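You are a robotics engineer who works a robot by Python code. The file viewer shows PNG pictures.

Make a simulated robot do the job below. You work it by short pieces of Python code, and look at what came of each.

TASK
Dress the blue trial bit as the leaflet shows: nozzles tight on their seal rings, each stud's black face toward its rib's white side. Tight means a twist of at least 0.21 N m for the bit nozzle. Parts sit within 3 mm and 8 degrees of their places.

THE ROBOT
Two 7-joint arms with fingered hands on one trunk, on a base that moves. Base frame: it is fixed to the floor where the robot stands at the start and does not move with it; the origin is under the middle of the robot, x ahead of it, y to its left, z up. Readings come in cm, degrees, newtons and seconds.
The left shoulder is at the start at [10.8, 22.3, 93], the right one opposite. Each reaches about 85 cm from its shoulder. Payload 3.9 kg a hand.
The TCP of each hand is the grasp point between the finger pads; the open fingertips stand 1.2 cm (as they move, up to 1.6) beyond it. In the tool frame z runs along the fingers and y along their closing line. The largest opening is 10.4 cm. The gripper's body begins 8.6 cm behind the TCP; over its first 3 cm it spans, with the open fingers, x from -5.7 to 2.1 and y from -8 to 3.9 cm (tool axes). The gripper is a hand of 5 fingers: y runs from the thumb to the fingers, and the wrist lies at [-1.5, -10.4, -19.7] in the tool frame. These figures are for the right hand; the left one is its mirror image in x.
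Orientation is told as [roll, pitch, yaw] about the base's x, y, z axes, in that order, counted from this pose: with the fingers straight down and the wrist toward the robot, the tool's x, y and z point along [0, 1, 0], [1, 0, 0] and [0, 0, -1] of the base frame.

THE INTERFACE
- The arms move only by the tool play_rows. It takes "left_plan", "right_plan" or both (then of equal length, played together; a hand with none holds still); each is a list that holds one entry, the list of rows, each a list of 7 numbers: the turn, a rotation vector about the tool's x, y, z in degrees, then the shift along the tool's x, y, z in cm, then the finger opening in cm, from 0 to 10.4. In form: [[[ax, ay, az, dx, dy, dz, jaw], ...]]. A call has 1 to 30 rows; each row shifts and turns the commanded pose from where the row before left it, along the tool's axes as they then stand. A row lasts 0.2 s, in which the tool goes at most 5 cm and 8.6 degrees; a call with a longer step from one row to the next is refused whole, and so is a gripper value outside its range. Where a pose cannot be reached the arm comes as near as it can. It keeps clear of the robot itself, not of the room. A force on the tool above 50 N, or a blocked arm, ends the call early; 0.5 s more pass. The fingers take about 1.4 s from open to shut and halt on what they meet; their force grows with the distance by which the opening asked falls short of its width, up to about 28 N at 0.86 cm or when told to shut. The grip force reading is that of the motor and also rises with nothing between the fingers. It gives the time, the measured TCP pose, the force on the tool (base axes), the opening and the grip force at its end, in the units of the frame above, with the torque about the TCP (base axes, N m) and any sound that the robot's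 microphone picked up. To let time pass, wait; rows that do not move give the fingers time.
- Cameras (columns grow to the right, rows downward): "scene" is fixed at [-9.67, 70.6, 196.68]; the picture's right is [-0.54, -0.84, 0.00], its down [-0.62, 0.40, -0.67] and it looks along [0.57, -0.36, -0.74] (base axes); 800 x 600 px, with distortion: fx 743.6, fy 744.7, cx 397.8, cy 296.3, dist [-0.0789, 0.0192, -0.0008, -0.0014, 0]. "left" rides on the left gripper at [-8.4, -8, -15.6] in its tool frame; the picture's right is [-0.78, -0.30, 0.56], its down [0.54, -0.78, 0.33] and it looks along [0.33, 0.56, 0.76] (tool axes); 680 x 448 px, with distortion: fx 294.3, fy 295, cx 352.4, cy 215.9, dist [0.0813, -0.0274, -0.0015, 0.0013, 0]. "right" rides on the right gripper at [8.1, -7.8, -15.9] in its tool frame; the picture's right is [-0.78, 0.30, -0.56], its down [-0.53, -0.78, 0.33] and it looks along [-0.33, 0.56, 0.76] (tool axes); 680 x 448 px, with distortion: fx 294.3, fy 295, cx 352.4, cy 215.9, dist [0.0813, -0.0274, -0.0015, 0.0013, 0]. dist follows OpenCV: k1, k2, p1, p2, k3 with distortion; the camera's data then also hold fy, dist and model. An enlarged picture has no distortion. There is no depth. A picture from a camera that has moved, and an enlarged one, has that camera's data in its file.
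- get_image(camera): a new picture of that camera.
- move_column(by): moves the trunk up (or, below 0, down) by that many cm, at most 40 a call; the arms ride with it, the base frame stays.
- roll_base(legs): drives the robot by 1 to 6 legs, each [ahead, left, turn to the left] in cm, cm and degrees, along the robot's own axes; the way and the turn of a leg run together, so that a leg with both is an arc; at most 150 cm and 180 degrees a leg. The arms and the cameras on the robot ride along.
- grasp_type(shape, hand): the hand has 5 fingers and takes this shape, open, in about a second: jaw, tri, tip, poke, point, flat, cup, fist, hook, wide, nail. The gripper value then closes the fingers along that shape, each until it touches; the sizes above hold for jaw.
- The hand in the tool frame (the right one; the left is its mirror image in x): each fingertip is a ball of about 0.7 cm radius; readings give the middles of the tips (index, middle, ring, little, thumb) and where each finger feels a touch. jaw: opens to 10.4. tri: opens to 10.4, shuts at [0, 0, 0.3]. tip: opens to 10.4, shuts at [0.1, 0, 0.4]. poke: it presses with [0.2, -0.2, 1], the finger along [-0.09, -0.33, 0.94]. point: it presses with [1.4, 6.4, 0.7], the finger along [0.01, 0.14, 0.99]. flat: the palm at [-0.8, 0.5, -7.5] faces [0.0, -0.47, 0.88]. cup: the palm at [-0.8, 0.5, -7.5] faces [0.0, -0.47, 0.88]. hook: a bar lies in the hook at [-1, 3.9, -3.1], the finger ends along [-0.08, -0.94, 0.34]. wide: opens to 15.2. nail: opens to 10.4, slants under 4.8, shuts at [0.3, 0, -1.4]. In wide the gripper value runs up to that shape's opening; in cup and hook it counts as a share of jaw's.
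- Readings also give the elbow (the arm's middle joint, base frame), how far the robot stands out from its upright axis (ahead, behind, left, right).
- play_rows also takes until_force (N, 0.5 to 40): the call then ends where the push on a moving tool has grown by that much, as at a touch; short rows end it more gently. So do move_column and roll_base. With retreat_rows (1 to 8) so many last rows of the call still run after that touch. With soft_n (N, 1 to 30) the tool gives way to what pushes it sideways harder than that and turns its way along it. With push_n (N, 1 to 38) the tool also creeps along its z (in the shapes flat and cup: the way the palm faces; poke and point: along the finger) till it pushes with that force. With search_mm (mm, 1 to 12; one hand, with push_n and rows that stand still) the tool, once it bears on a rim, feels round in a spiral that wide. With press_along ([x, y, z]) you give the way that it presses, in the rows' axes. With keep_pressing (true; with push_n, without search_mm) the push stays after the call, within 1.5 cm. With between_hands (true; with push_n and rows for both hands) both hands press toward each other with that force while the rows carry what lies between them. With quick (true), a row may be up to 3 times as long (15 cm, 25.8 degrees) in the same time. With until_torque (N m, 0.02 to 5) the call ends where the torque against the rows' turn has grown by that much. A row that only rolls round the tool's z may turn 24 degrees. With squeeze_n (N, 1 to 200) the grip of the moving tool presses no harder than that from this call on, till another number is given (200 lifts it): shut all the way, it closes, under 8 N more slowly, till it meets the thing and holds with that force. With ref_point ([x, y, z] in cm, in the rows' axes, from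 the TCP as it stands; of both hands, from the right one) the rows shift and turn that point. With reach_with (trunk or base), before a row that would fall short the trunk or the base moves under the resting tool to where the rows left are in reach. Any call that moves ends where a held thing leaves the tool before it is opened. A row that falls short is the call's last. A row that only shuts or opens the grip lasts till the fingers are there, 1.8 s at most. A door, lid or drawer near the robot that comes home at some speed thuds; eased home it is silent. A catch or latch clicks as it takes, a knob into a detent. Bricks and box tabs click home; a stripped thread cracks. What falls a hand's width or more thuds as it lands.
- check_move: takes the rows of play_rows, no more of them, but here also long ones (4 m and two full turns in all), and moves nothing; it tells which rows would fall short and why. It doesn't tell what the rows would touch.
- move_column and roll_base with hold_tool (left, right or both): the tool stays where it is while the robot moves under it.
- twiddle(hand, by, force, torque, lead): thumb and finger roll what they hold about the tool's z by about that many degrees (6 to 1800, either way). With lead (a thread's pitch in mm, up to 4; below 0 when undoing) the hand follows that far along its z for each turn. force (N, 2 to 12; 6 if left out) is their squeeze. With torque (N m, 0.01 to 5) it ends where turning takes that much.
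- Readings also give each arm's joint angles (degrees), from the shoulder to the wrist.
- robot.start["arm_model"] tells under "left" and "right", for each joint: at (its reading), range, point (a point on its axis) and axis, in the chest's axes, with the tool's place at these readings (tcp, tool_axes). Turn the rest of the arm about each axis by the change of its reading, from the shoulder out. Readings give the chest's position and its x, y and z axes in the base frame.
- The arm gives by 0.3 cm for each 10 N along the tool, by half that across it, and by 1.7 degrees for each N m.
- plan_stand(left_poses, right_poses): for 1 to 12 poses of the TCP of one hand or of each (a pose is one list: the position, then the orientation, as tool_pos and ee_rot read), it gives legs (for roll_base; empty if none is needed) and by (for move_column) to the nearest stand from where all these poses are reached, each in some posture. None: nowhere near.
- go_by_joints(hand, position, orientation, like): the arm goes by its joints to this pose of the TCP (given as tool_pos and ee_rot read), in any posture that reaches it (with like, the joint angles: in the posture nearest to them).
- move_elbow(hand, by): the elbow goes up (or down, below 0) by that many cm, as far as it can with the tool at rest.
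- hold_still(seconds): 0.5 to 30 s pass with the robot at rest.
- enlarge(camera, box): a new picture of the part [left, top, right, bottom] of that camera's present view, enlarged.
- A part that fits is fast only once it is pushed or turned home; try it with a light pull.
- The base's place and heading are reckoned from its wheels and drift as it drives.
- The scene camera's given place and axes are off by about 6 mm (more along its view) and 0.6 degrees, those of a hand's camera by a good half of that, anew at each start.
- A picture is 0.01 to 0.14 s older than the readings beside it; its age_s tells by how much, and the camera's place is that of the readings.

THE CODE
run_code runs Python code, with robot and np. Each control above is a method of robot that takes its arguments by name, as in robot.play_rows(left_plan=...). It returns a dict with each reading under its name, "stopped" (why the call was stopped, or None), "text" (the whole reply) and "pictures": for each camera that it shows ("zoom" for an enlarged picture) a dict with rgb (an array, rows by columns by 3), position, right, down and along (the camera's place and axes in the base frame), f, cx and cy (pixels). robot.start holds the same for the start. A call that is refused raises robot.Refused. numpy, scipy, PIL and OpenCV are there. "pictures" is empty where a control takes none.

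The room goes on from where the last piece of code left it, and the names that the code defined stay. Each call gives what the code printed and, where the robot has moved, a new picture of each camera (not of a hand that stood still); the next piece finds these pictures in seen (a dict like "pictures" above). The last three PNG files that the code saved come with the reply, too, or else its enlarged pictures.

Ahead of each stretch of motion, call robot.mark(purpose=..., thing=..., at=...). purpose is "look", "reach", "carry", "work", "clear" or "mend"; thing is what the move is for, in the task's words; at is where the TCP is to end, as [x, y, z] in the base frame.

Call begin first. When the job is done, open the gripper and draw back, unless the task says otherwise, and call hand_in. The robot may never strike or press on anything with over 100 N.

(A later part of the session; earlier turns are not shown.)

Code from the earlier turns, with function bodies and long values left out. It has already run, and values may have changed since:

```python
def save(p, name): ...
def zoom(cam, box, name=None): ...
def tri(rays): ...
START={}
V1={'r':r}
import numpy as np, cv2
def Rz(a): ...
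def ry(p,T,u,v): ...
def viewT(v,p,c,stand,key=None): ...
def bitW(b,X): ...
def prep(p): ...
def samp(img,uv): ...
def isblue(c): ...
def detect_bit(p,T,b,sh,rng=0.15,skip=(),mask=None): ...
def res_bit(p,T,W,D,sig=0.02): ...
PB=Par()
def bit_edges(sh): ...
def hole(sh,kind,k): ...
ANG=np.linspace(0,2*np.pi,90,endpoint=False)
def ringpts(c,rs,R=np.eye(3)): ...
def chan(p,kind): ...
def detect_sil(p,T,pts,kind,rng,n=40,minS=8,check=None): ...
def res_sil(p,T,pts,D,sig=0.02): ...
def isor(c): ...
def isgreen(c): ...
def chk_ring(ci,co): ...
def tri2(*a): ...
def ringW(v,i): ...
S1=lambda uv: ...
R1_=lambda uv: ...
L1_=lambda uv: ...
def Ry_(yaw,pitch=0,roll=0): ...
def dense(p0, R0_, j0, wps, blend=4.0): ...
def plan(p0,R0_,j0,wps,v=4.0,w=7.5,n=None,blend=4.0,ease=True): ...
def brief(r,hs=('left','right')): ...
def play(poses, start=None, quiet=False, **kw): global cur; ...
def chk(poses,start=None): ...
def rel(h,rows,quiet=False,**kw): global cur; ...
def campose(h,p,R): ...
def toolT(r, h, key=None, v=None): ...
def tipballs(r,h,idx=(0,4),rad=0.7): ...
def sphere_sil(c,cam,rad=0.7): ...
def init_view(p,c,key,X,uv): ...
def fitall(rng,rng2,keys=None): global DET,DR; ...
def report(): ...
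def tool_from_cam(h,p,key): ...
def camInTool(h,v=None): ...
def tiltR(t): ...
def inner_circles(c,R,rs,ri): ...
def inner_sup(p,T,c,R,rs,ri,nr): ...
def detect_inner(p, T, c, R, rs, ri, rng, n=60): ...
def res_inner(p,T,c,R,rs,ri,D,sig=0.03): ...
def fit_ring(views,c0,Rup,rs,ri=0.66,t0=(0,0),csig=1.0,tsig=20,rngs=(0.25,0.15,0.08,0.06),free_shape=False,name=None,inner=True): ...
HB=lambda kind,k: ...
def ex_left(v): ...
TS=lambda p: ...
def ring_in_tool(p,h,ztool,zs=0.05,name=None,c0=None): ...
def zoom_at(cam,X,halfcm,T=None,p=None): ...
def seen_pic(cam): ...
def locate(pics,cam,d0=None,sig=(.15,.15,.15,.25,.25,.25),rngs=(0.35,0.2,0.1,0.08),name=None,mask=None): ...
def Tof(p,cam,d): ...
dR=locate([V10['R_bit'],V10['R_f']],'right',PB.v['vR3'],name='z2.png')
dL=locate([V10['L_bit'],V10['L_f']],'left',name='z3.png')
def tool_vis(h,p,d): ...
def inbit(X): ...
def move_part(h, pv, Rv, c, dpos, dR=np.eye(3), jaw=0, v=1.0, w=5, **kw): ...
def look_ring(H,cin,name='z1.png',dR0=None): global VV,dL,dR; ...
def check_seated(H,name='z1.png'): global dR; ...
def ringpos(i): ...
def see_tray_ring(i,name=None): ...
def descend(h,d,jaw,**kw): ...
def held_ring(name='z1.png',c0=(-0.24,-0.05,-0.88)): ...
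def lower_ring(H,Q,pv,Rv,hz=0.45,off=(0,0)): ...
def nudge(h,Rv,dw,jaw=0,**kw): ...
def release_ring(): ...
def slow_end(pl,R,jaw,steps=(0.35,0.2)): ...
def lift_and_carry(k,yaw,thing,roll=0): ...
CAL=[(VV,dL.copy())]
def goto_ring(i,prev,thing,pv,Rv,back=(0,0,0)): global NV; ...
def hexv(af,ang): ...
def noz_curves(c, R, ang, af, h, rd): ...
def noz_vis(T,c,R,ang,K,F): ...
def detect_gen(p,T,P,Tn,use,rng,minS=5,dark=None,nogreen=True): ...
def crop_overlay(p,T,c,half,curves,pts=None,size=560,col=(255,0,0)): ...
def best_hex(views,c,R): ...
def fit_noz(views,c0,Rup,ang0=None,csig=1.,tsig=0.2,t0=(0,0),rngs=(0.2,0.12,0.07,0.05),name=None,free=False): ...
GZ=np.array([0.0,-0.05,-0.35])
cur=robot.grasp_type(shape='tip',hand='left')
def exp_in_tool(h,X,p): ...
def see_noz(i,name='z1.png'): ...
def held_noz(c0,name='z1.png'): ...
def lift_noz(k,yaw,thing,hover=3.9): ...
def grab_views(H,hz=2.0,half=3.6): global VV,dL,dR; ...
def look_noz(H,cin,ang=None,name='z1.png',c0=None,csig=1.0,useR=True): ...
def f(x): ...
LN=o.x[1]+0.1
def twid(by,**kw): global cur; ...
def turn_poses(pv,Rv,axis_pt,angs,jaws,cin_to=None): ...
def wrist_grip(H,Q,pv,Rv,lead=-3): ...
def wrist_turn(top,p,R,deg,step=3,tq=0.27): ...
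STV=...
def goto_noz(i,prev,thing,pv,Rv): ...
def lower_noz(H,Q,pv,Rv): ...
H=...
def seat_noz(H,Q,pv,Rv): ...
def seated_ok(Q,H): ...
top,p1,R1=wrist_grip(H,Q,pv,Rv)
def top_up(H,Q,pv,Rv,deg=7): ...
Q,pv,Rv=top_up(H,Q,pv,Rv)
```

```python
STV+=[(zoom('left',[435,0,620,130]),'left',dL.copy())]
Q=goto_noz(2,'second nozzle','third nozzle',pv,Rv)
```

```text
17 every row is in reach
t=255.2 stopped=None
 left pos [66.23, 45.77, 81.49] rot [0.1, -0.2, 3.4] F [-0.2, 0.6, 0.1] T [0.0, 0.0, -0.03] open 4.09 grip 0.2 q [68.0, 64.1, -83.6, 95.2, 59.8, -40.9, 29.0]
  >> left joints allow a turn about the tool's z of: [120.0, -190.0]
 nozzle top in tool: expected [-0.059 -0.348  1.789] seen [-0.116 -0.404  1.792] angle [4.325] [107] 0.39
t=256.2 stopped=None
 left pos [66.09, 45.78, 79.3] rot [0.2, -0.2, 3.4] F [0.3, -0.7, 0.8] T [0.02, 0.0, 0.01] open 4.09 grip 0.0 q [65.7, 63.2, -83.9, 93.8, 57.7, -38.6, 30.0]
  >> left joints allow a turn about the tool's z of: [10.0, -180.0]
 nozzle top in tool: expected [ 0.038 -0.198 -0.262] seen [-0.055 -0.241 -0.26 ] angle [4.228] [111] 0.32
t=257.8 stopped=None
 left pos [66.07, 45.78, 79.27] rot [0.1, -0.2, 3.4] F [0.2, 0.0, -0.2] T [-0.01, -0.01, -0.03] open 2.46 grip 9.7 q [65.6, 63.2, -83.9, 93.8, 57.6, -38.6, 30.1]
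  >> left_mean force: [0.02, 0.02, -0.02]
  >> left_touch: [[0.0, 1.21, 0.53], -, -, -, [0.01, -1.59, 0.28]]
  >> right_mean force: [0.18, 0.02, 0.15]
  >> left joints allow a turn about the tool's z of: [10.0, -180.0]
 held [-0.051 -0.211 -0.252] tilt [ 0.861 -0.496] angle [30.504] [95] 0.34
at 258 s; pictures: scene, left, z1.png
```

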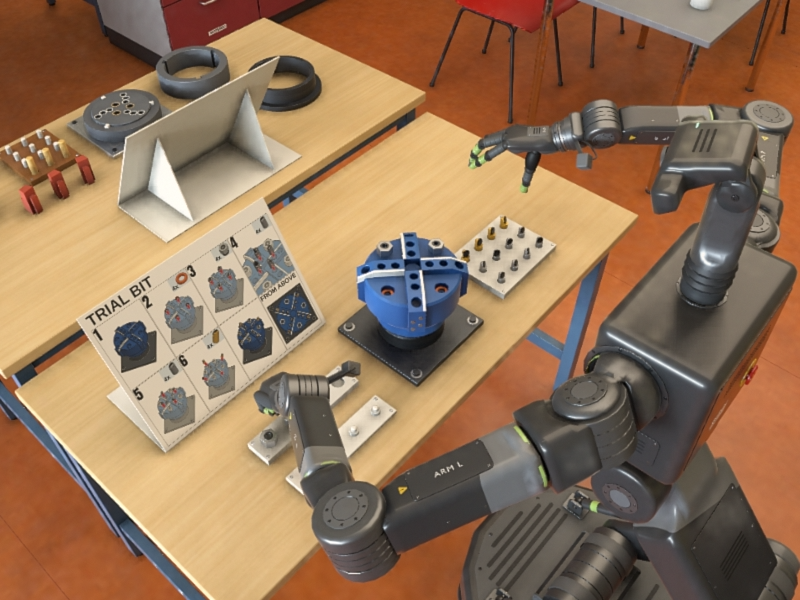

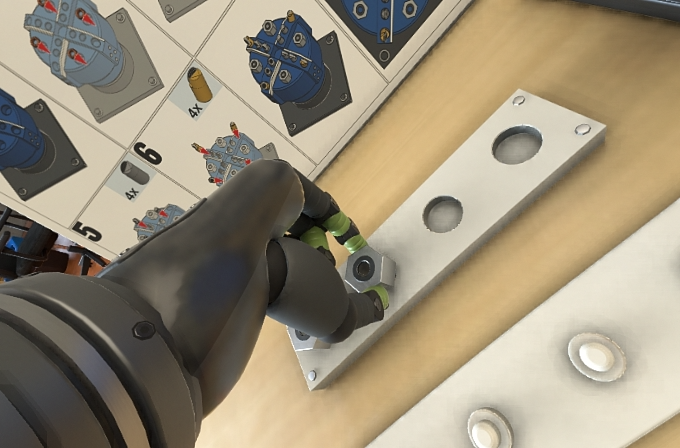

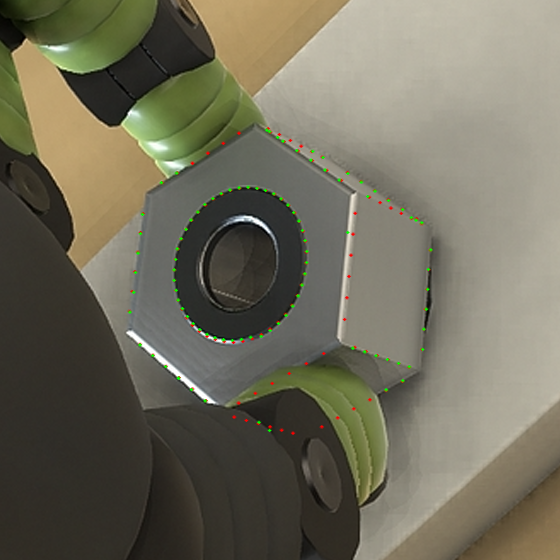

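```python
GZ0=GZ.copy();GZ=Q.v['c'].copy()
out=lift_noz(1,17,'third nozzle');GZ=GZ0
if out:
    H,cin=out;Q,pv,Rv=look_noz(H,cin,17.);Q,pv,Rv=lower_noz(H,Q,pv,Rv)
```

```text
t=259.0 stopped=None
 left pos [66.17, 45.77, 82.57] rot [0.1, -0.2, 3.4] F [0.0, -0.1, -0.3] T [0.02, -0.01, -0.01] open 2.38 grip 9.7 q [68.3, 64.8, -82.3, 96.6, 60.3, -42.5, 28.8]
  >> left_touch: [[-0.01, 1.2, 0.36], -, -, -, [-0.03, -1.59, 0.26]]
  >> left joints allow a turn about the tool's z of: [160.0, -170.0]
 held [-0.049 -0.189 -0.245] tilt [1.506 0.174] angle [30.168] [96] 0.41
16 every row is in reach
t=263.2 stopped=None
 left pos [72.64, 21.07, 97.29] rot [-0.3, 0.1, 17.2] F [0.2, -0.1, -1.1] T [0.03, 0.04, 0.01] open 2.37 grip 9.8 q [88.7, 31.7, -82.3, 106.5, 52.5, -86.0, 74.7]
  >> left_touch: [[0.01, 1.22, 0.36], -, -, -, [0.04, -1.6, 0.34]]
  >> left joints allow a turn about the tool's z of: [200.0, -130.0]
 locate right [ 0.007 -0.099  0.018 -0.115 -0.071  0.009] [340, 69] 0.43
 locate left [0.01  0.021 0.007 0.016 0.068 0.034] [25, 174, 212, 68, 111] 0.26
 fit [94, 94] 0.41 top-hole [-0.025  0.239  3.918] tilt [0.186 1.092] angle [17.161] shank end-hole [-0.082  0.248  0.918] in tool [-0.053 -0.173 -0.218]
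t=264.1 stopped=None
 left pos [72.69, 20.96, 96.4] rot [-0.3, 0.1, 17.2] F [0.1, -0.4, -0.9] T [0.0, 0.02, -0.05] open 2.37 grip 10.1 q [87.9, 31.2, -82.7, 106.2, 51.5, -85.6, 75.1]
  >> left_touch: [[0.02, 1.14, 0.43], -, -, -, [0.03, -1.57, 0.35]]
  >> left joints allow a turn about the tool's z of: [200.0, -130.0]
 locate right [ 0.002 -0.111  0.023 -0.119 -0.063 -0.006] [339, 65] 0.45
 locate left [-0.016  0.099  0.009 -0.06   0.144  0.048] [38, 180, 199, 65, 117] 0.25
 fit [88, 93] 0.36 top-hole [ 0.083 -0.035  3.145] tilt [0.209 1.098] angle [17.062] shank end-hole [ 0.025 -0.024  0.146] in tool [-0.051 -0.172 -0.216]
at 264 s; pictures: scene, left, z3.png, z1.png
```

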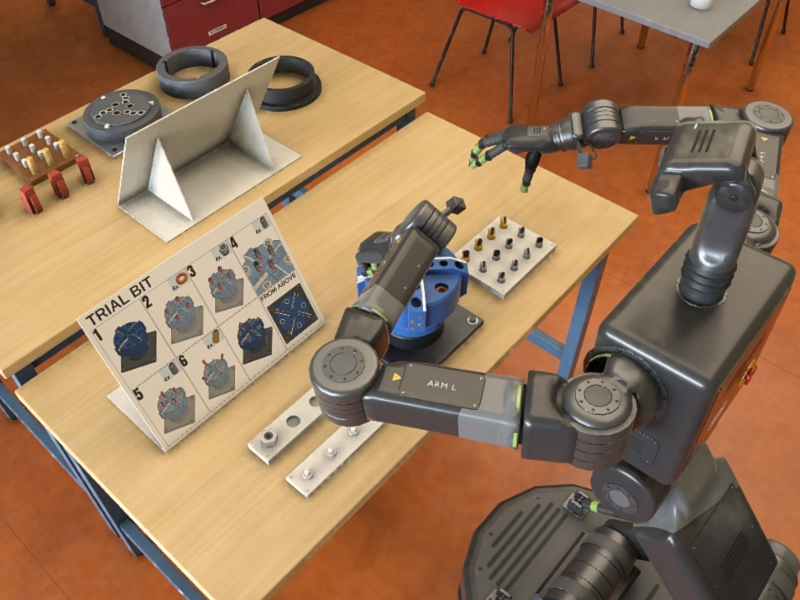

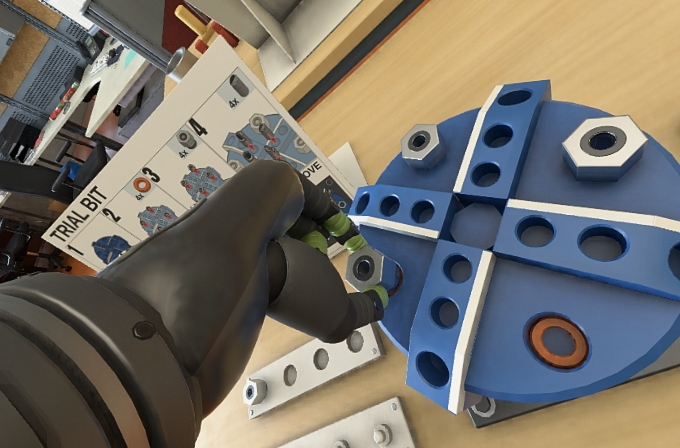

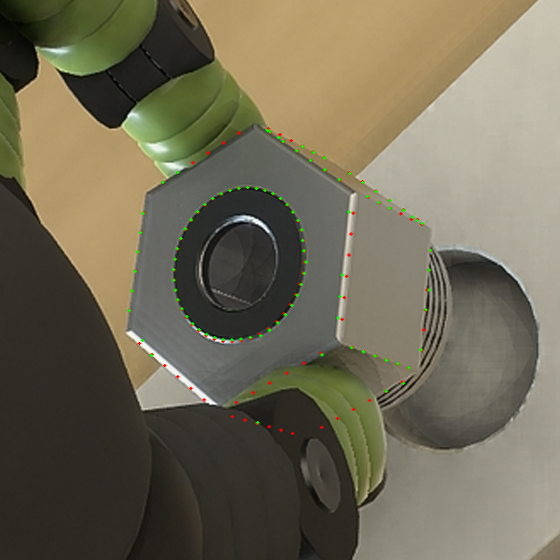

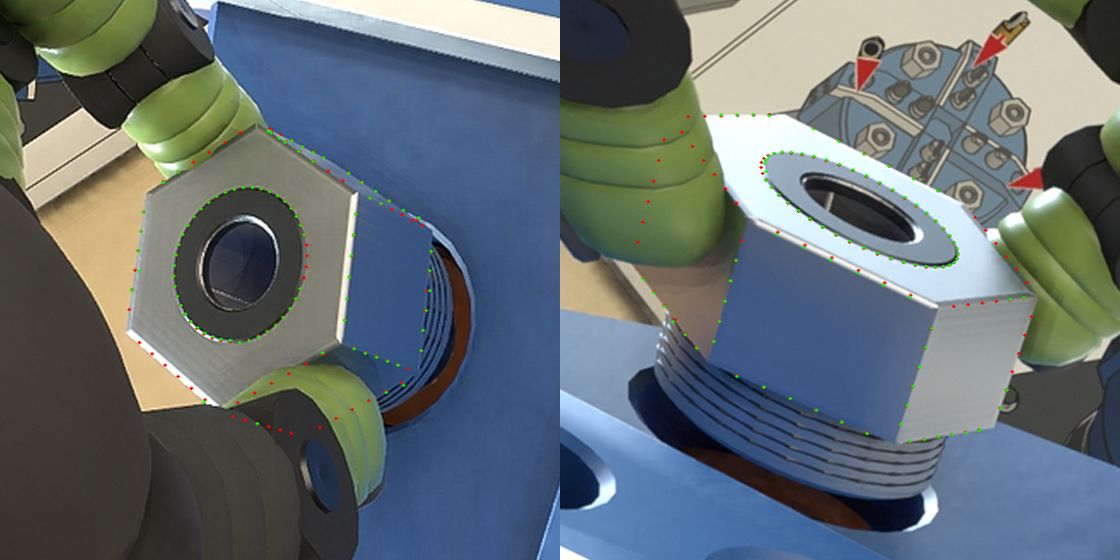

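```python
def screw_noz(H,Q,pv,Rv,thing):
    Q,pv,Rv=seat_noz(H,Q,pv,Rv)
    if not seated_ok(Q,H): print('not seated');return Q,pv,Rv
    robot.mark(purpose='work',thing=thing,at=[float(x) for x in H+[0,0,1.6]])
    twid(1020,force=6,torque=0.28,lead=2)
    Q,pv,Rv=look_noz(H,None,None,c0=H+[0,0,1.88])
    if (Q.v['c']-H)[2]>1.92 or cur['stopped']: print('not down yet');return Q,pv,Rv
    top,p1,R1=wrist_grip(H,Q,pv,Rv);wrist_turn(top,p1,R1,87,tq=0.31)
    return look_noz(H,None,None,c0=H+[0,0,1.85])
Q,pv,Rv=screw_noz(H,Q,pv,Rv,'third nozzle')
```

```text
t=266.2 stopped=stopped in row 8 (left hand): the force on the tool changed by as much as was asked; the commanded pose now lies on the row's line, as far along as the tool got
 left pos [72.72, 20.97, 95.72] rot [-0.3, 0.0, 17.2] F [-0.2, 1.1, 0.4] T [0.0, -0.04, 0.02] open 2.37 grip 10.5 q [87.8, 31.3, -84.0, 106.2, 50.9, -84.5, 75.8]
  >> left_touch: [[-0.02, 1.18, 0.39], -, -, -, [-0.05, -1.62, 0.32]]
  >> left joints allow a turn about the tool's z of: [200.0, -130.0]
  >> stopped in row 8 (left hand): the force on the tool changed by as much as was asked; the commanded pose now lies on the row's line, as far along as the tool got
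 locate right [ 0.001 -0.111  0.017 -0.114 -0.066 -0.012] [338, 64] 0.48
 locate left [ 0.036 -0.077 -0.054 -0.058  0.084  0.068] [43, 188, 196, 59, 107] 0.29
 fit [87, 95] 0.36 top-hole [ 0.017 -0.013  2.429] tilt [0.536 0.011] angle [17.028] shank end-hole [ 0.016  0.015 -0.571] in tool [-0.038 -0.224 -0.239]
t=321.6 stopped=None
 left pos [72.79, 20.98, 95.26] rot [-0.3, 0.1, 17.2] F [0.3, 0.5, 0.6] T [0.02, 0.0, 0.03] open 3.42 grip 0.1 q [87.2, 31.4, -84.3, 106.2, 50.3, -84.1, 76.0]
  >> fingers rolled: 1017.0
  >> strokes: 28
['fingers rolled', 'strokes'] [-0.06, 2.19, 0.43] [0.11, -2.51, 0.29]
 locate right [ 0.008 -0.111  0.023 -0.118 -0.074  0.001] [336, 63] 0.46
 locate left [-0.127 -0.049  0.163  0.021  0.181  0.038] [47, 192, 182, 57, 98] 0.26
 fit [104, 112] 0.44 top-hole [ 0.009 -0.003  1.85 ] tilt [-0.041 -0.27 ] angle [57.303] shank end-hole [ 0.023 -0.005 -1.15 ] in tool [-0.036 -0.23  -0.199]
t=324.3 stopped=None
 left pos [72.59, 20.79, 94.99] rot [-0.1, 0.1, -5.7] F [-0.6, -0.2, 0.3] T [-0.01, 0.01, -0.01] open 2.23 grip 22.0 q [85.9, 36.7, -82.9, 105.9, 57.5, -69.3, 50.9]
  >> left_touch: [[-0.02, 1.32, 0.4], -, -, -, [-0.06, -1.5, 0.34]]
  >> left joints allow a turn about the tool's z of: [180.0, -150.0]
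t=328.8 stopped=stopped in row 10 (left hand): the torque grew by the amount asked; the commanded pose is now the measured one
 left pos [72.57, 20.78, 95.0] rot [-0.3, 0.1, -32.7] F [0.1, 1.1, -0.4] T [0.0, -0.03, 0.3] open 2.14 grip 21.8 q [85.3, 39.0, -81.3, 99.1, 77.8, -58.5, 12.0]
  >> left_touch: [[-0.1, 1.41, 0.43], -, -, -, [-0.01, -1.5, 0.37]]
  >> left joints allow a turn about the tool's z of: [150.0, -180.0]
  >> stopped in row 10 (left hand): the torque grew by the amount asked; the commanded pose is now the measured one
 locate right [ 0.008 -0.11   0.012 -0.118 -0.071 -0.007] [327, 58] 0.43
 locate left [ 0.05  -0.01  -0.011  0.037  0.132  0.08 ] [267, 82, 69] 0.28
 fit [84, 99] 0.43 top-hole [ 0.016 -0.012  1.849] tilt [0.538 0.316] angle [37.267] shank end-hole [-0.001  0.017 -1.151] in tool [-0.003 -0.051 -0.428]
at 329 s; pictures: scene, left, z1.png
```

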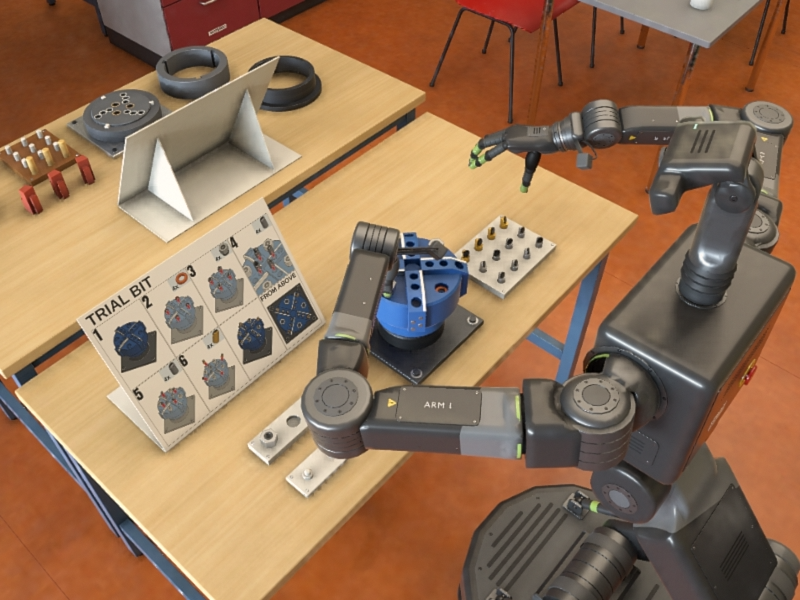

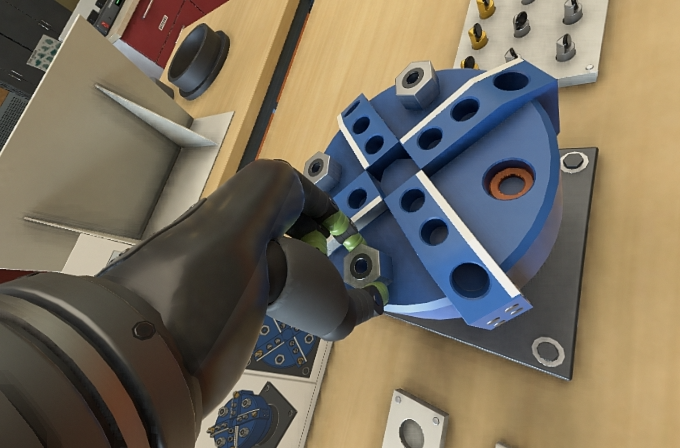

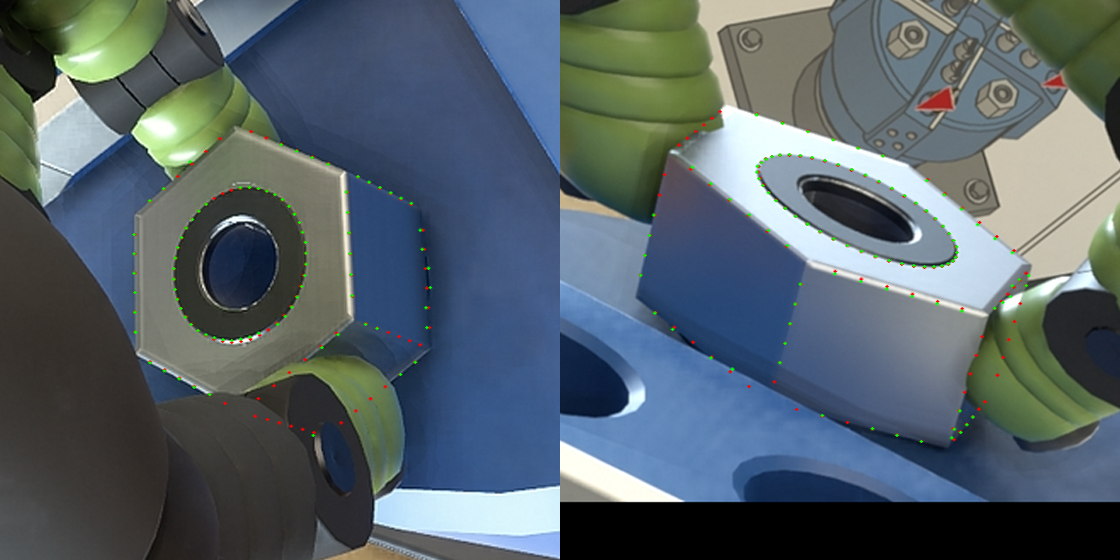

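```python
CAL.append((VV,dL.copy()))
Q=goto_noz(3,'third nozzle','fourth nozzle',pv,Rv)
```

```text
16 every row is in reach
t=334.1 stopped=None
 left pos [64.47, 51.68, 81.73] rot [0.0, 0.2, -13.8] F [0.5, 0.0, 0.6] T [0.01, 0.02, -0.04] open 4.21 grip 0.1 q [67.2, 67.1, -80.0, 82.4, 95.6, -39.8, -22.6]
  >> left joints allow a turn about the tool's z of: [80.0, -190.0]
 nozzle top in tool: expected [-0.286 -0.29   2.056] seen [-0.21  -0.254  2.057] angle [47.221] [108] 0.47
t=336.0 stopped=None
 left pos [64.47, 51.34, 79.26] rot [0.0, 0.2, -13.9] F [-0.9, 0.0, -0.8] T [-0.01, -0.01, 0.05] open 4.21 grip 0.1 q [64.5, 65.7, -80.1, 80.8, 95.6, -37.0, -23.9]
  >> left joints allow a turn about the tool's z of: [80.0, -10.0]
 nozzle top in tool: expected [ 0.061 -0.354 -0.404] seen [ 0.037 -0.309 -0.404] angle [47.486] [105] 0.4
at 336 s; pictures: scene, left, 575_zoom.png, 577_zoom.png
```

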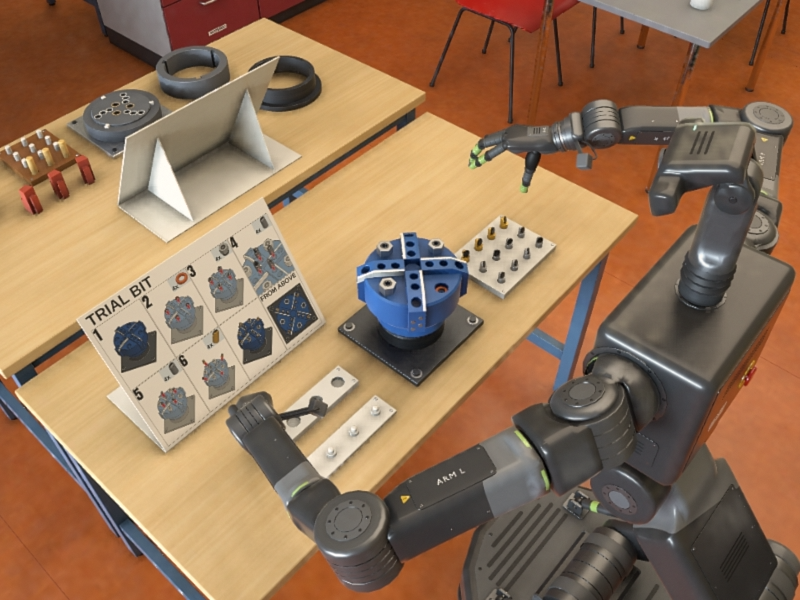

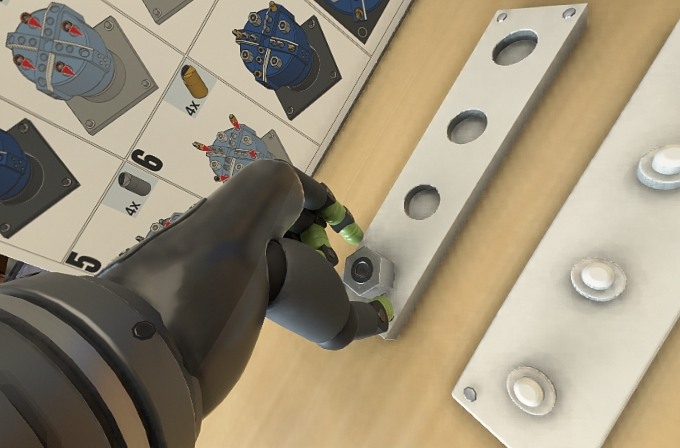

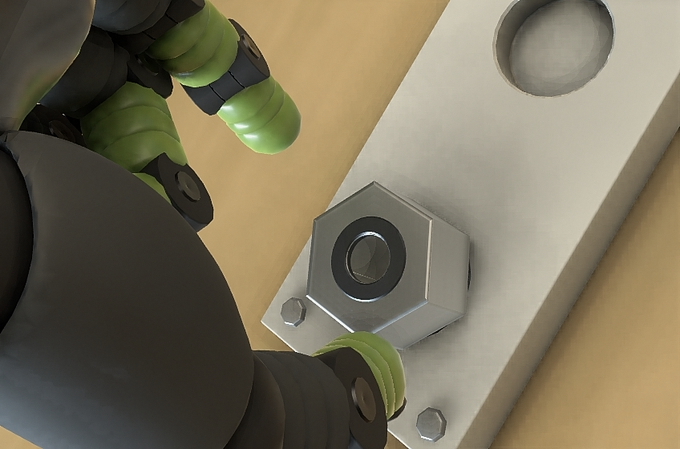

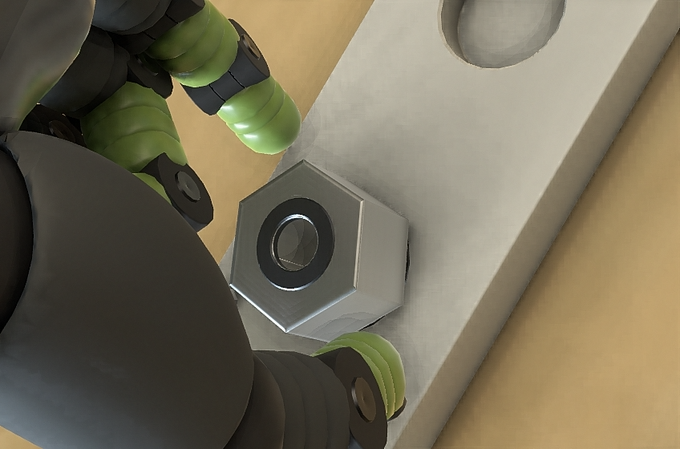

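```python
rel('left',[[0,0,0,0,-0.17,0,3.6],[0,0,0,0,0,0,0]],squeeze_n=10);Q=held_noz(np.array([0.03,-0.12,-0.4]))
GZ=Q.v['c'].copy();out=lift_noz(2,17,'fourth nozzle');GZ=GZ0
if out:
    H,cin=out;Q,pv,Rv=look_noz(H,cin,17.)
```

```text
t=337.9 stopped=None
 left pos [64.2, 51.5, 79.2] rot [0.0, 0.2, -13.8] F [-0.6, -0.1, 0.4] T [0.01, 0.05, 0.02] open 2.53 grip 9.5 q [64.3, 66.0, -80.1, 81.0, 95.7, -36.9, -23.9]
  >> left_touch: [[-0.07, 1.27, 0.43], -, -, -, [0.05, -1.49, 0.29]]
  >> left joints allow a turn about the tool's z of: [80.0, -10.0]
 held [ 0.044 -0.052 -0.404] tilt [1.755 0.319] angle [29.977] [87] 0.43
t=339.1 stopped=None
 left pos [64.32, 51.38, 82.49] rot [0.0, 0.1, -13.8] F [-0.2, 0.3, -1.0] T [-0.01, -0.02, -0.02] open 2.53 grip 9.8 q [67.0, 67.9, -78.8, 84.1, 94.4, -40.7, -21.2]
  >> left_touch: [[-0.05, 1.28, 0.3], -, -, -, [-0.02, -1.45, 0.25]]
  >> left joints allow a turn about the tool's z of: [90.0, -200.0]
 held [ 0.048 -0.044 -0.398] tilt [1.986 1.178] angle [29.845] [98] 0.48
19 every row is in reach
t=344.1 stopped=None
 left pos [67.74, 11.84, 96.94] rot [-0.1, -0.1, 17.1] F [-0.4, 0.4, -0.8] T [0.01, -0.01, 0.03] open 2.42 grip 9.6 q [89.3, 20.7, -84.8, 114.2, 51.3, -96.3, 90.2]
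  >> left_touch: [[-0.13, 1.45, 0.36], -, -, -, [-0.14, -1.44, 0.25]]
  >> left joints allow a turn about the tool's z of: [230.0, -100.0]
 locate right [-0.024 -0.127  0.037 -0.034  0.061 -0.086] [287, 129] 0.41
 locate left [-0.089  0.033  0.083 -0.026  0.001  0.018] [0, 194, 73, 72] 0.26
 fit [93, 71] 0.36 top-hole [-0.058 -0.017  3.83 ] tilt [ 0.04  -0.718] angle [17.762] shank end-hole [-0.021 -0.014  0.83 ] in tool [-0.025 -0.077 -0.415]
at 344 s; pictures: scene, left, z3.png, z1.png
```

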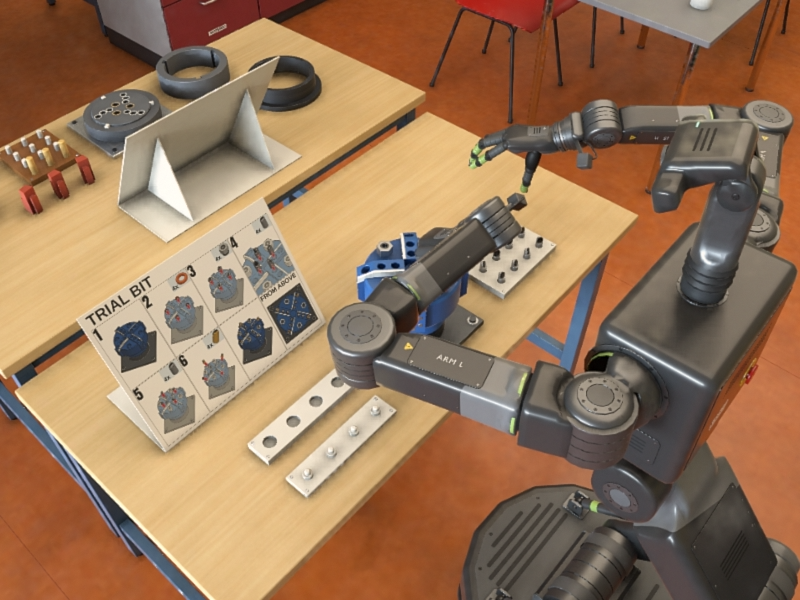

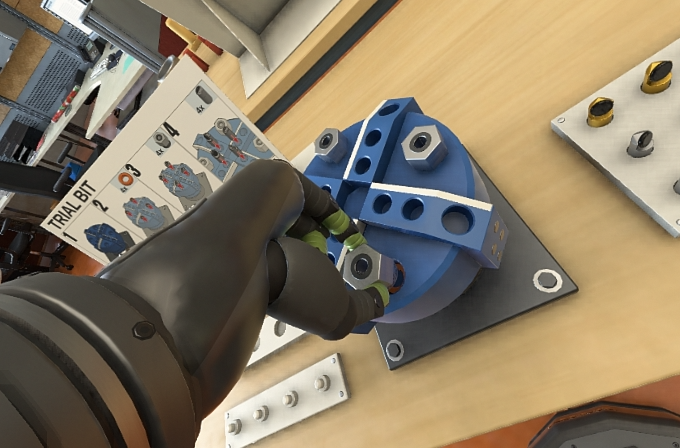

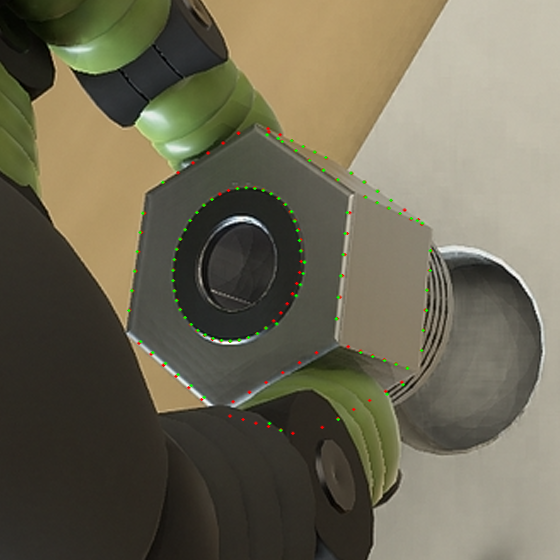

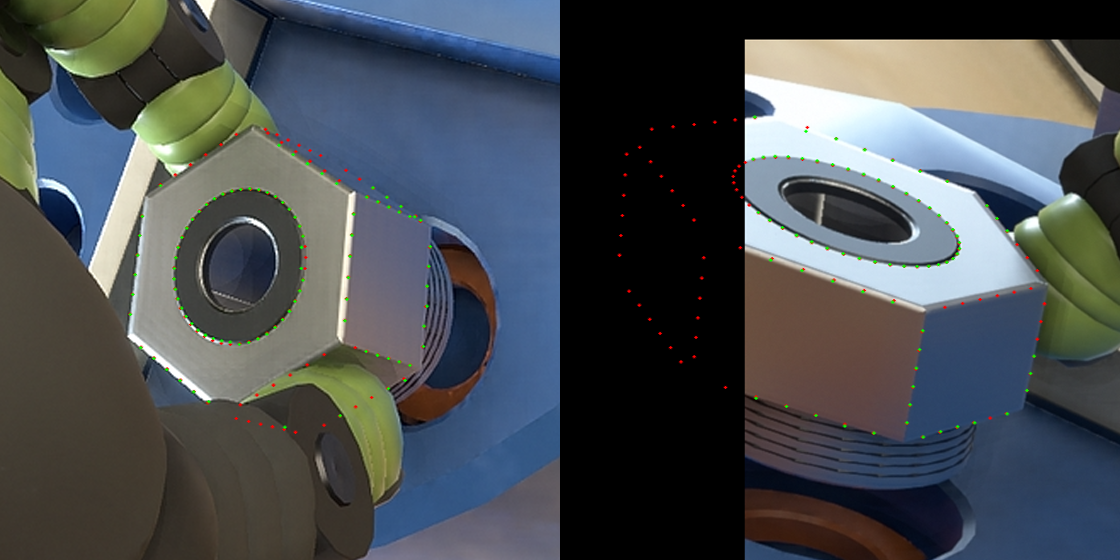

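```python
CAL.append((VV,dL.copy()))
Q,pv,Rv=lower_noz(H,Q,pv,Rv)
if np.linalg.norm((Q.v['c']-Q.R[:,2]*LN-H)[:2])<0.16: Q,pv,Rv=screw_noz(H,Q,pv,Rv,'fourth nozzle')
```

```text
t=345.1 stopped=None
 left pos [67.84, 11.88, 96.4] rot [-0.1, -0.1, 17.1] F [-0.3, 0.3, -1.5] T [0.02, -0.02, 0.01] open 2.42 grip 9.7 q [89.6, 20.8, -86.0, 114.2, 51.1, -95.3, 90.9]
  >> left_touch: [[-0.05, 1.34, 0.43], -, -, -, [-0.14, -1.39, 0.28]]
  >> left joints allow a turn about the tool's z of: [230.0, -100.0]
 locate right [-0.028 -0.126  0.039 -0.038  0.074 -0.095] [289, 127] 0.41
 locate left [-0.048  0.029  0.072 -0.04  -0.029  0.112] [0, 195, 63, 64] 0.24
 fit [96, 69] 0.33 top-hole [0.003 0.04  3.173] tilt [ 0.118 -0.712] angle [17.777] shank end-hole [0.04  0.046 0.174] in tool [-0.031 -0.081 -0.421]
t=347.1 stopped=stopped in row 7 (left hand): the force on the tool changed by as much as was asked; the commanded pose now lies on the row's line, as far along as the tool got
 left pos [67.79, 11.9, 95.54] rot [0.0, -0.1, 17.1] F [1.0, -0.6, 0.8] T [-0.03, -0.01, 0.0] open 2.42 grip 9.8 q [88.7, 20.9, -86.5, 114.3, 50.0, -94.9, 91.1]
  >> left_touch: [[-0.08, 1.36, 0.31], -, -, -, [-0.15, -1.41, 0.24]]
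  >> left joints allow a turn about the tool's z of: [240.0, -100.0]
  >> stopped in row 7 (left hand): the force on the tool changed by as much as was asked; the commanded pose now lies on the row's line, as far along as the tool got
 locate right [-0.029 -0.125  0.042 -0.041  0.078 -0.097] [294, 139] 0.41
 locate left [-0.14  -0.013 -0.009 -0.041  0.002  0.102] [0, 198, 56, 50] 0.26
 fit [96, 64] 0.29 top-hole [ 0.014 -0.013  2.445] tilt [ 0.428 -0.151] angle [17.929] shank end-hole [ 0.022  0.01  -0.554] in tool [-0.075 -0.062 -0.432]
t=400.6 stopped=None
 left pos [67.71, 11.87, 95.09] rot [0.0, -0.1, 17.1] F [-1.7, -0.1, -0.1] T [0.03, -0.01, -0.01] open 3.27 grip 0.0 q [88.2, 20.9, -86.9, 114.3, 49.4, -94.6, 91.3]
  >> fingers rolled: 1019.0
  >> strokes: 27
['fingers rolled', 'strokes'] [-0.01, 2.2, 0.42] [-0.12, -2.41, 0.25]
 locate right [-0.04  -0.124  0.048 -0.033  0.069 -0.081] [289, 128] 0.43
 locate left [ 0.006 -0.051  0.125 -0.02   0.048  0.051] [0, 199, 41, 38] 0.24
 fit [105, 71] 0.31 top-hole [ 0.017 -0.011  1.861] tilt [ 0.347 -0.03 ] angle [-0.423] shank end-hole [ 0.019  0.007 -1.139] in tool [-0.08  -0.024 -0.361]
t=403.1 stopped=None
 left pos [67.71, 11.87, 95.22] rot [0.2, -0.1, -3.1] F [-1.0, 2.0, 0.3] T [-0.01, 0.01, 0.1] open 2.18 grip 22.0 q [87.8, 27.0, -86.1, 115.8, 51.7, -80.4, 70.9]
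  >> left_touch: [[-0.09, 1.33, 0.45], -, -, -, [0.01, -1.42, 0.34]]
  >> left joints allow a turn about the tool's z of: [210.0, -120.0]
t=408.5 stopped=stopped in row 15 (left hand): the torque grew by the amount asked; the commanded pose is now the measured one
 left pos [67.93, 11.67, 95.12] rot [0.2, -0.1, -44.5] F [0.3, 2.4, 0.7] T [-0.01, 0.02, 0.33] open 2.15 grip 22.3 q [87.7, 33.5, -85.4, 108.3, 76.4, -57.1, 16.4]
  >> left_touch: [[-0.11, 1.46, 0.39], -, -, -, [0.05, -1.5, 0.35]]
  >> left joints allow a turn about the tool's z of: [170.0, -160.0]
  >> stopped in row 15 (left hand): the torque grew by the amount asked; the commanded pose is now the measured one
 locate right [-0.041 -0.126  0.047 -0.028  0.074 -0.083] [275, 117] 0.4
 locate left [-0.032  0.058  0.254  0.148  0.202 -0.07 ] [28, 44, 12] 0.62
 fit [80, 66] 0.41 top-hole [ 0.023 -0.035  1.881] tilt [0.499 0.534] angle [26.272] shank end-hole [-0.005 -0.009 -1.119] in tool [-0.106 -0.145 -0.474]
at 409 s; pictures: scene, left, z1.png
```

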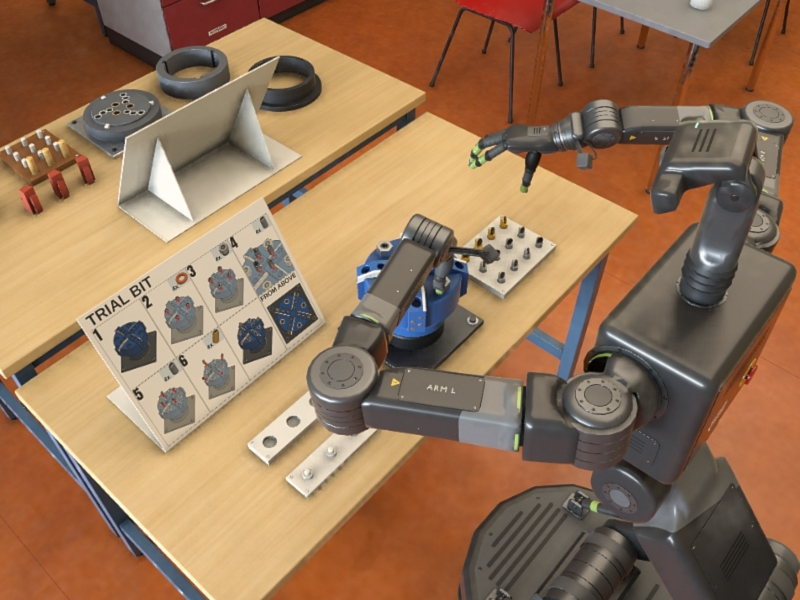

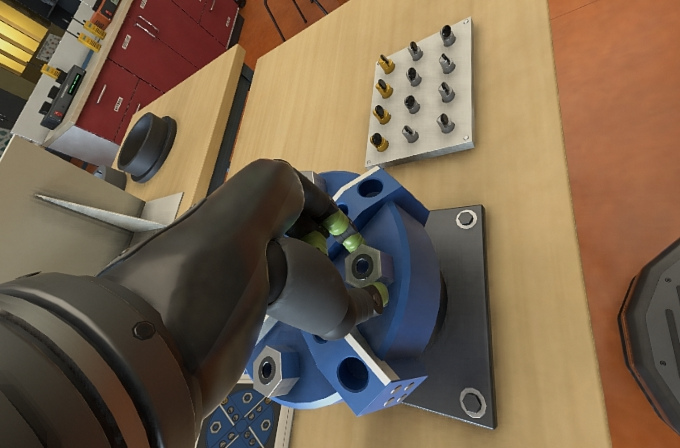

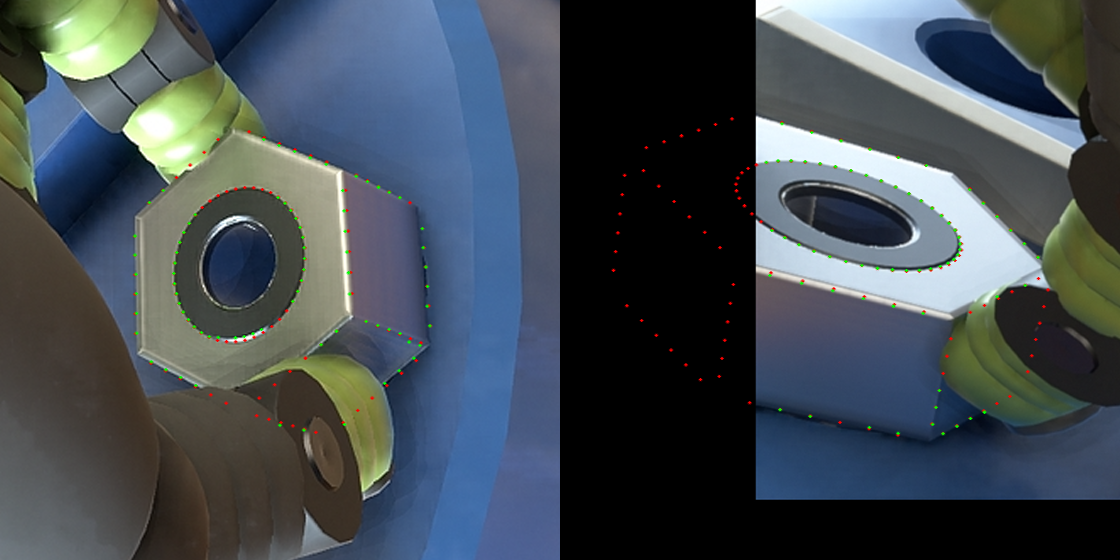

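```python
STV+=[(zoom('left',[355,10,490,175]),'left',dL.copy())]
RST=[zoom('right',[150,335,263,410]),zoom('right',[95,375,235,447]),zoom('right',[200,375,313,447])];dRs=dR.copy()
save(RST[0],'z1.png');save(RST[1],'z2.png');save(STV[1][0],'z3.png')
```

```text
at 409 s; pictures: z1.png, z2.png, z3.png
```

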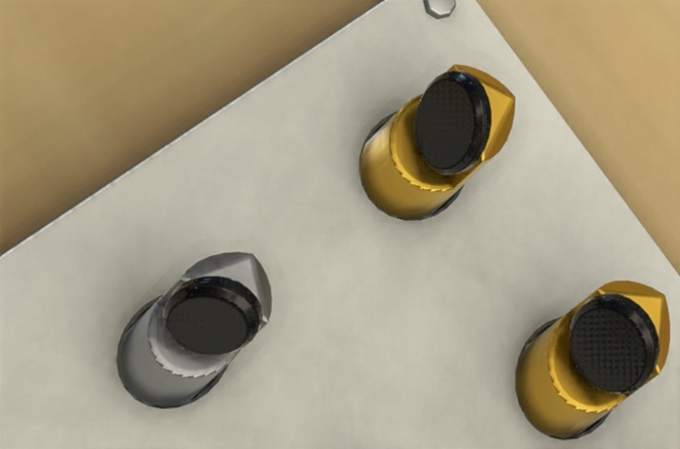

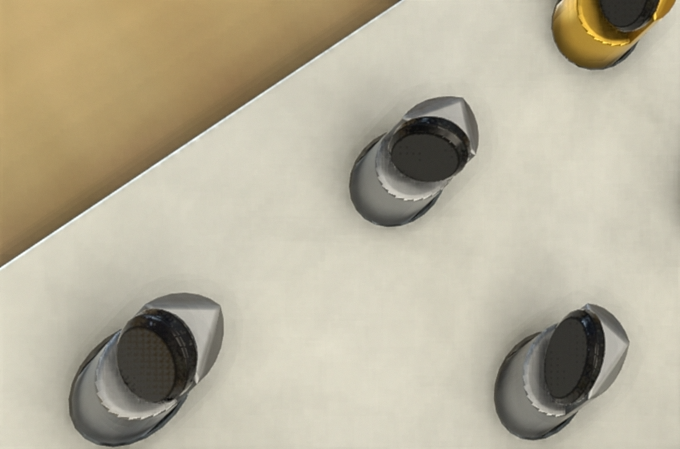

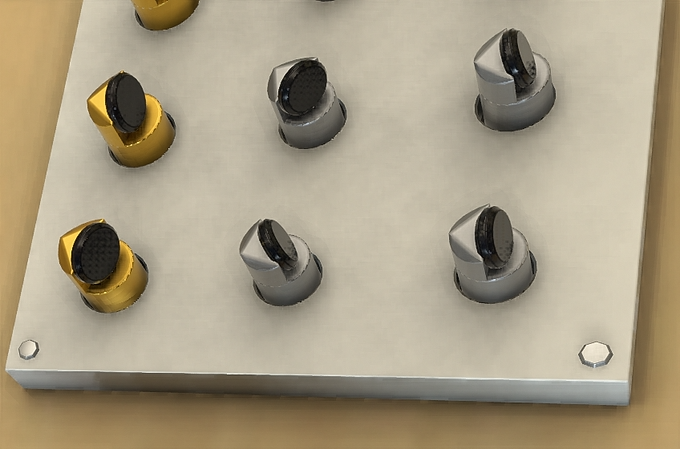

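```python
lib8 = r'''
# stud frame: origin at the middle of the ledge, z up its axis, x the way the black face looks
# shape: shank radius, disc centre x, disc centre z, disc radius, disc thickness, rake (deg), head height at the back, ridge height
def disc_frame(s):
    a=np.radians(s[5]);n=np.array([np.cos(a),0,np.sin(a)]);u=np.array([-np.sin(a),0,np.cos(a)]);return np.array([s[1],0,s[2]]),n,u
def disc_pts(s):
    c,n,u=disc_frame(s);C=np.outer(np.cos(ANG),[0,1.,0])+np.outer(np.sin(ANG),u);r,t,ch=s[3],s[4],0.06
    return np.concatenate([c+n*t/2+C*(r-ch),c+n*(t/2-ch)+C*r,c-n*(t/2-ch)+C*r,c-n*t/2+C*(r-ch)])
def chk_disc(ci,co): return (ci.max(1)<75)&(co.max(1)>ci.max(1)+30)&~isgreen(co)&(ci[:,2]<ci[:,0]+22)
def SR(a,t,Rup=np.eye(3)): return Rup@tiltR(t)@Rz(a)
def shank_lines(T,c,R,r,z0,z1,n=6):
    v=R.T@(T[1]-c);d=np.hypot(v[0],v[1]);b=np.arctan2(v[1],v[0]);al=np.arccos(min(1,r/d));zs=np.linspace(z0,z1,n)
    P=np.concatenate([np.stack([np.full(n,r*np.cos(b+s*al)),np.full(n,r*np.sin(b+s*al)),zs],1) for s in (1,-1)])
    return P@R.T+c,np.tile(R[:,2],(2*n,1))
def near_arc(T,c,R,r,z,n=12,span=65):
    v=R.T@(T[1]-c);a=np.arctan2(v[1],v[0])+np.radians(np.linspace(-span,span,n))
    return np.stack([r*np.cos(a),r*np.sin(a),np.full(n,z)],1)@R.T+c,np.stack([-np.sin(a),np.cos(a),0*a],1)@R.T
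'''
open('vlib8.py','w').write(lib8);exec(lib8)
SV=[(p,Tof(p,c,d)) for p,c,d in STV]+[(p,Tof(p,'right',dRs)) for p in RST]+[(START['R_st'],viewT(PB.v,START['R_st'],'right',0,'vR0')),(START['L_st'],viewT(PB.v,START['L_st'],'left',0,'vL0'))]
pS,TSs=V1['S_st'],TS(V1['S_st'])
names=['g0','g1','g2','g3','m0','m1','m2','m3','f0','f1','f2','f3']
suv=dict(zip(names,[(127,291),(207,222),(286,157),(358,97),(235,356),(310,287),(388,217),(463,153),(342,421),(424,348),(498,279),(570,210)]))
p3,T3_=SV[1]
for nm,l in (('g0',(96,253)),('g1',(127,101)),('m0',(277,242)),('m1',(303,88)),('f0',(494,236)),('f1',(518,57))):
    print(nm,tri([ry(pS,TSs,*suv[nm]),ry(p3,T3_,*l)]))
print('screw',tri([ry(pS,TSs,350,517),ry(p3,T3_,596,354)]),'corner top',tri([ry(pS,TSs,353,539),ry(p3,T3_,631,380)]))
pr,Tr=SV[7]
print('apex g0',tri([ry(p3,T3_,60,243),ry(pr,Tr,514,97)]),'apex m0',tri([ry(p3,T3_,241,251),ry(pr,Tr,251,254)]))
print('disc g0',tri([ry(p3,T3_,96,253),ry(pr,Tr,453,122)]),'disc m0',tri([ry(p3,T3_,277,242),ry(pr,Tr,211,315)]))
```

```text
g0 (array([83.623, -6.5  , 80.05 ]), [np.float64(0.014729281317686043), np.float64(0.014729281317687446)])
g1 (array([ 85.07 , -11.291,  80.066]), [np.float64(0.03224608292452406), np.float64(0.032246082924542036)])
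m0 (array([79.205, -8.32 , 79.406]), [np.float64(0.0026566492740829127), np.float64(0.002656649274087136)])
m1 (array([ 80.422, -12.695,  79.745]), [np.float64(0.012484032317679899), np.float64(0.012484032317669778)])
f0 (array([74.35 , -9.638, 79.481]), [np.float64(0.03993589068631458), np.float64(0.03993589068632396)])
f1 (array([ 75.745, -14.488,  79.525]), [np.float64(0.011713283145119184), np.float64(0.01171328314512306)])
screw (array([71.549, -8.04 , 77.759]), [np.float64(0.003645126577101107), np.float64(0.0036451265770863794)]) corner top (array([70.71 , -7.627, 77.603]), [np.float64(0.05410680141342471), np.float64(0.05410680141342165)])
apex g0 (array([85.15 , -6.692, 79.631]), [np.float64(0.04778016555967986), np.float64(0.04778016555968404)]) apex m0 (array([79.815, -7.666, 79.838]), [np.float64(0.01020932386093126), np.float64(0.010209323860927)])
disc g0 (array([83.941, -6.706, 79.527]), [np.float64(0.027010319424644224), np.float64(0.027010319424636078)]) disc m0 (array([79.143, -8.274, 79.517]), [np.float64(0.01207115131223939), np.float64(0.01207115131223836)])
at 409 s; pictures: none, as the robot has not moved
```

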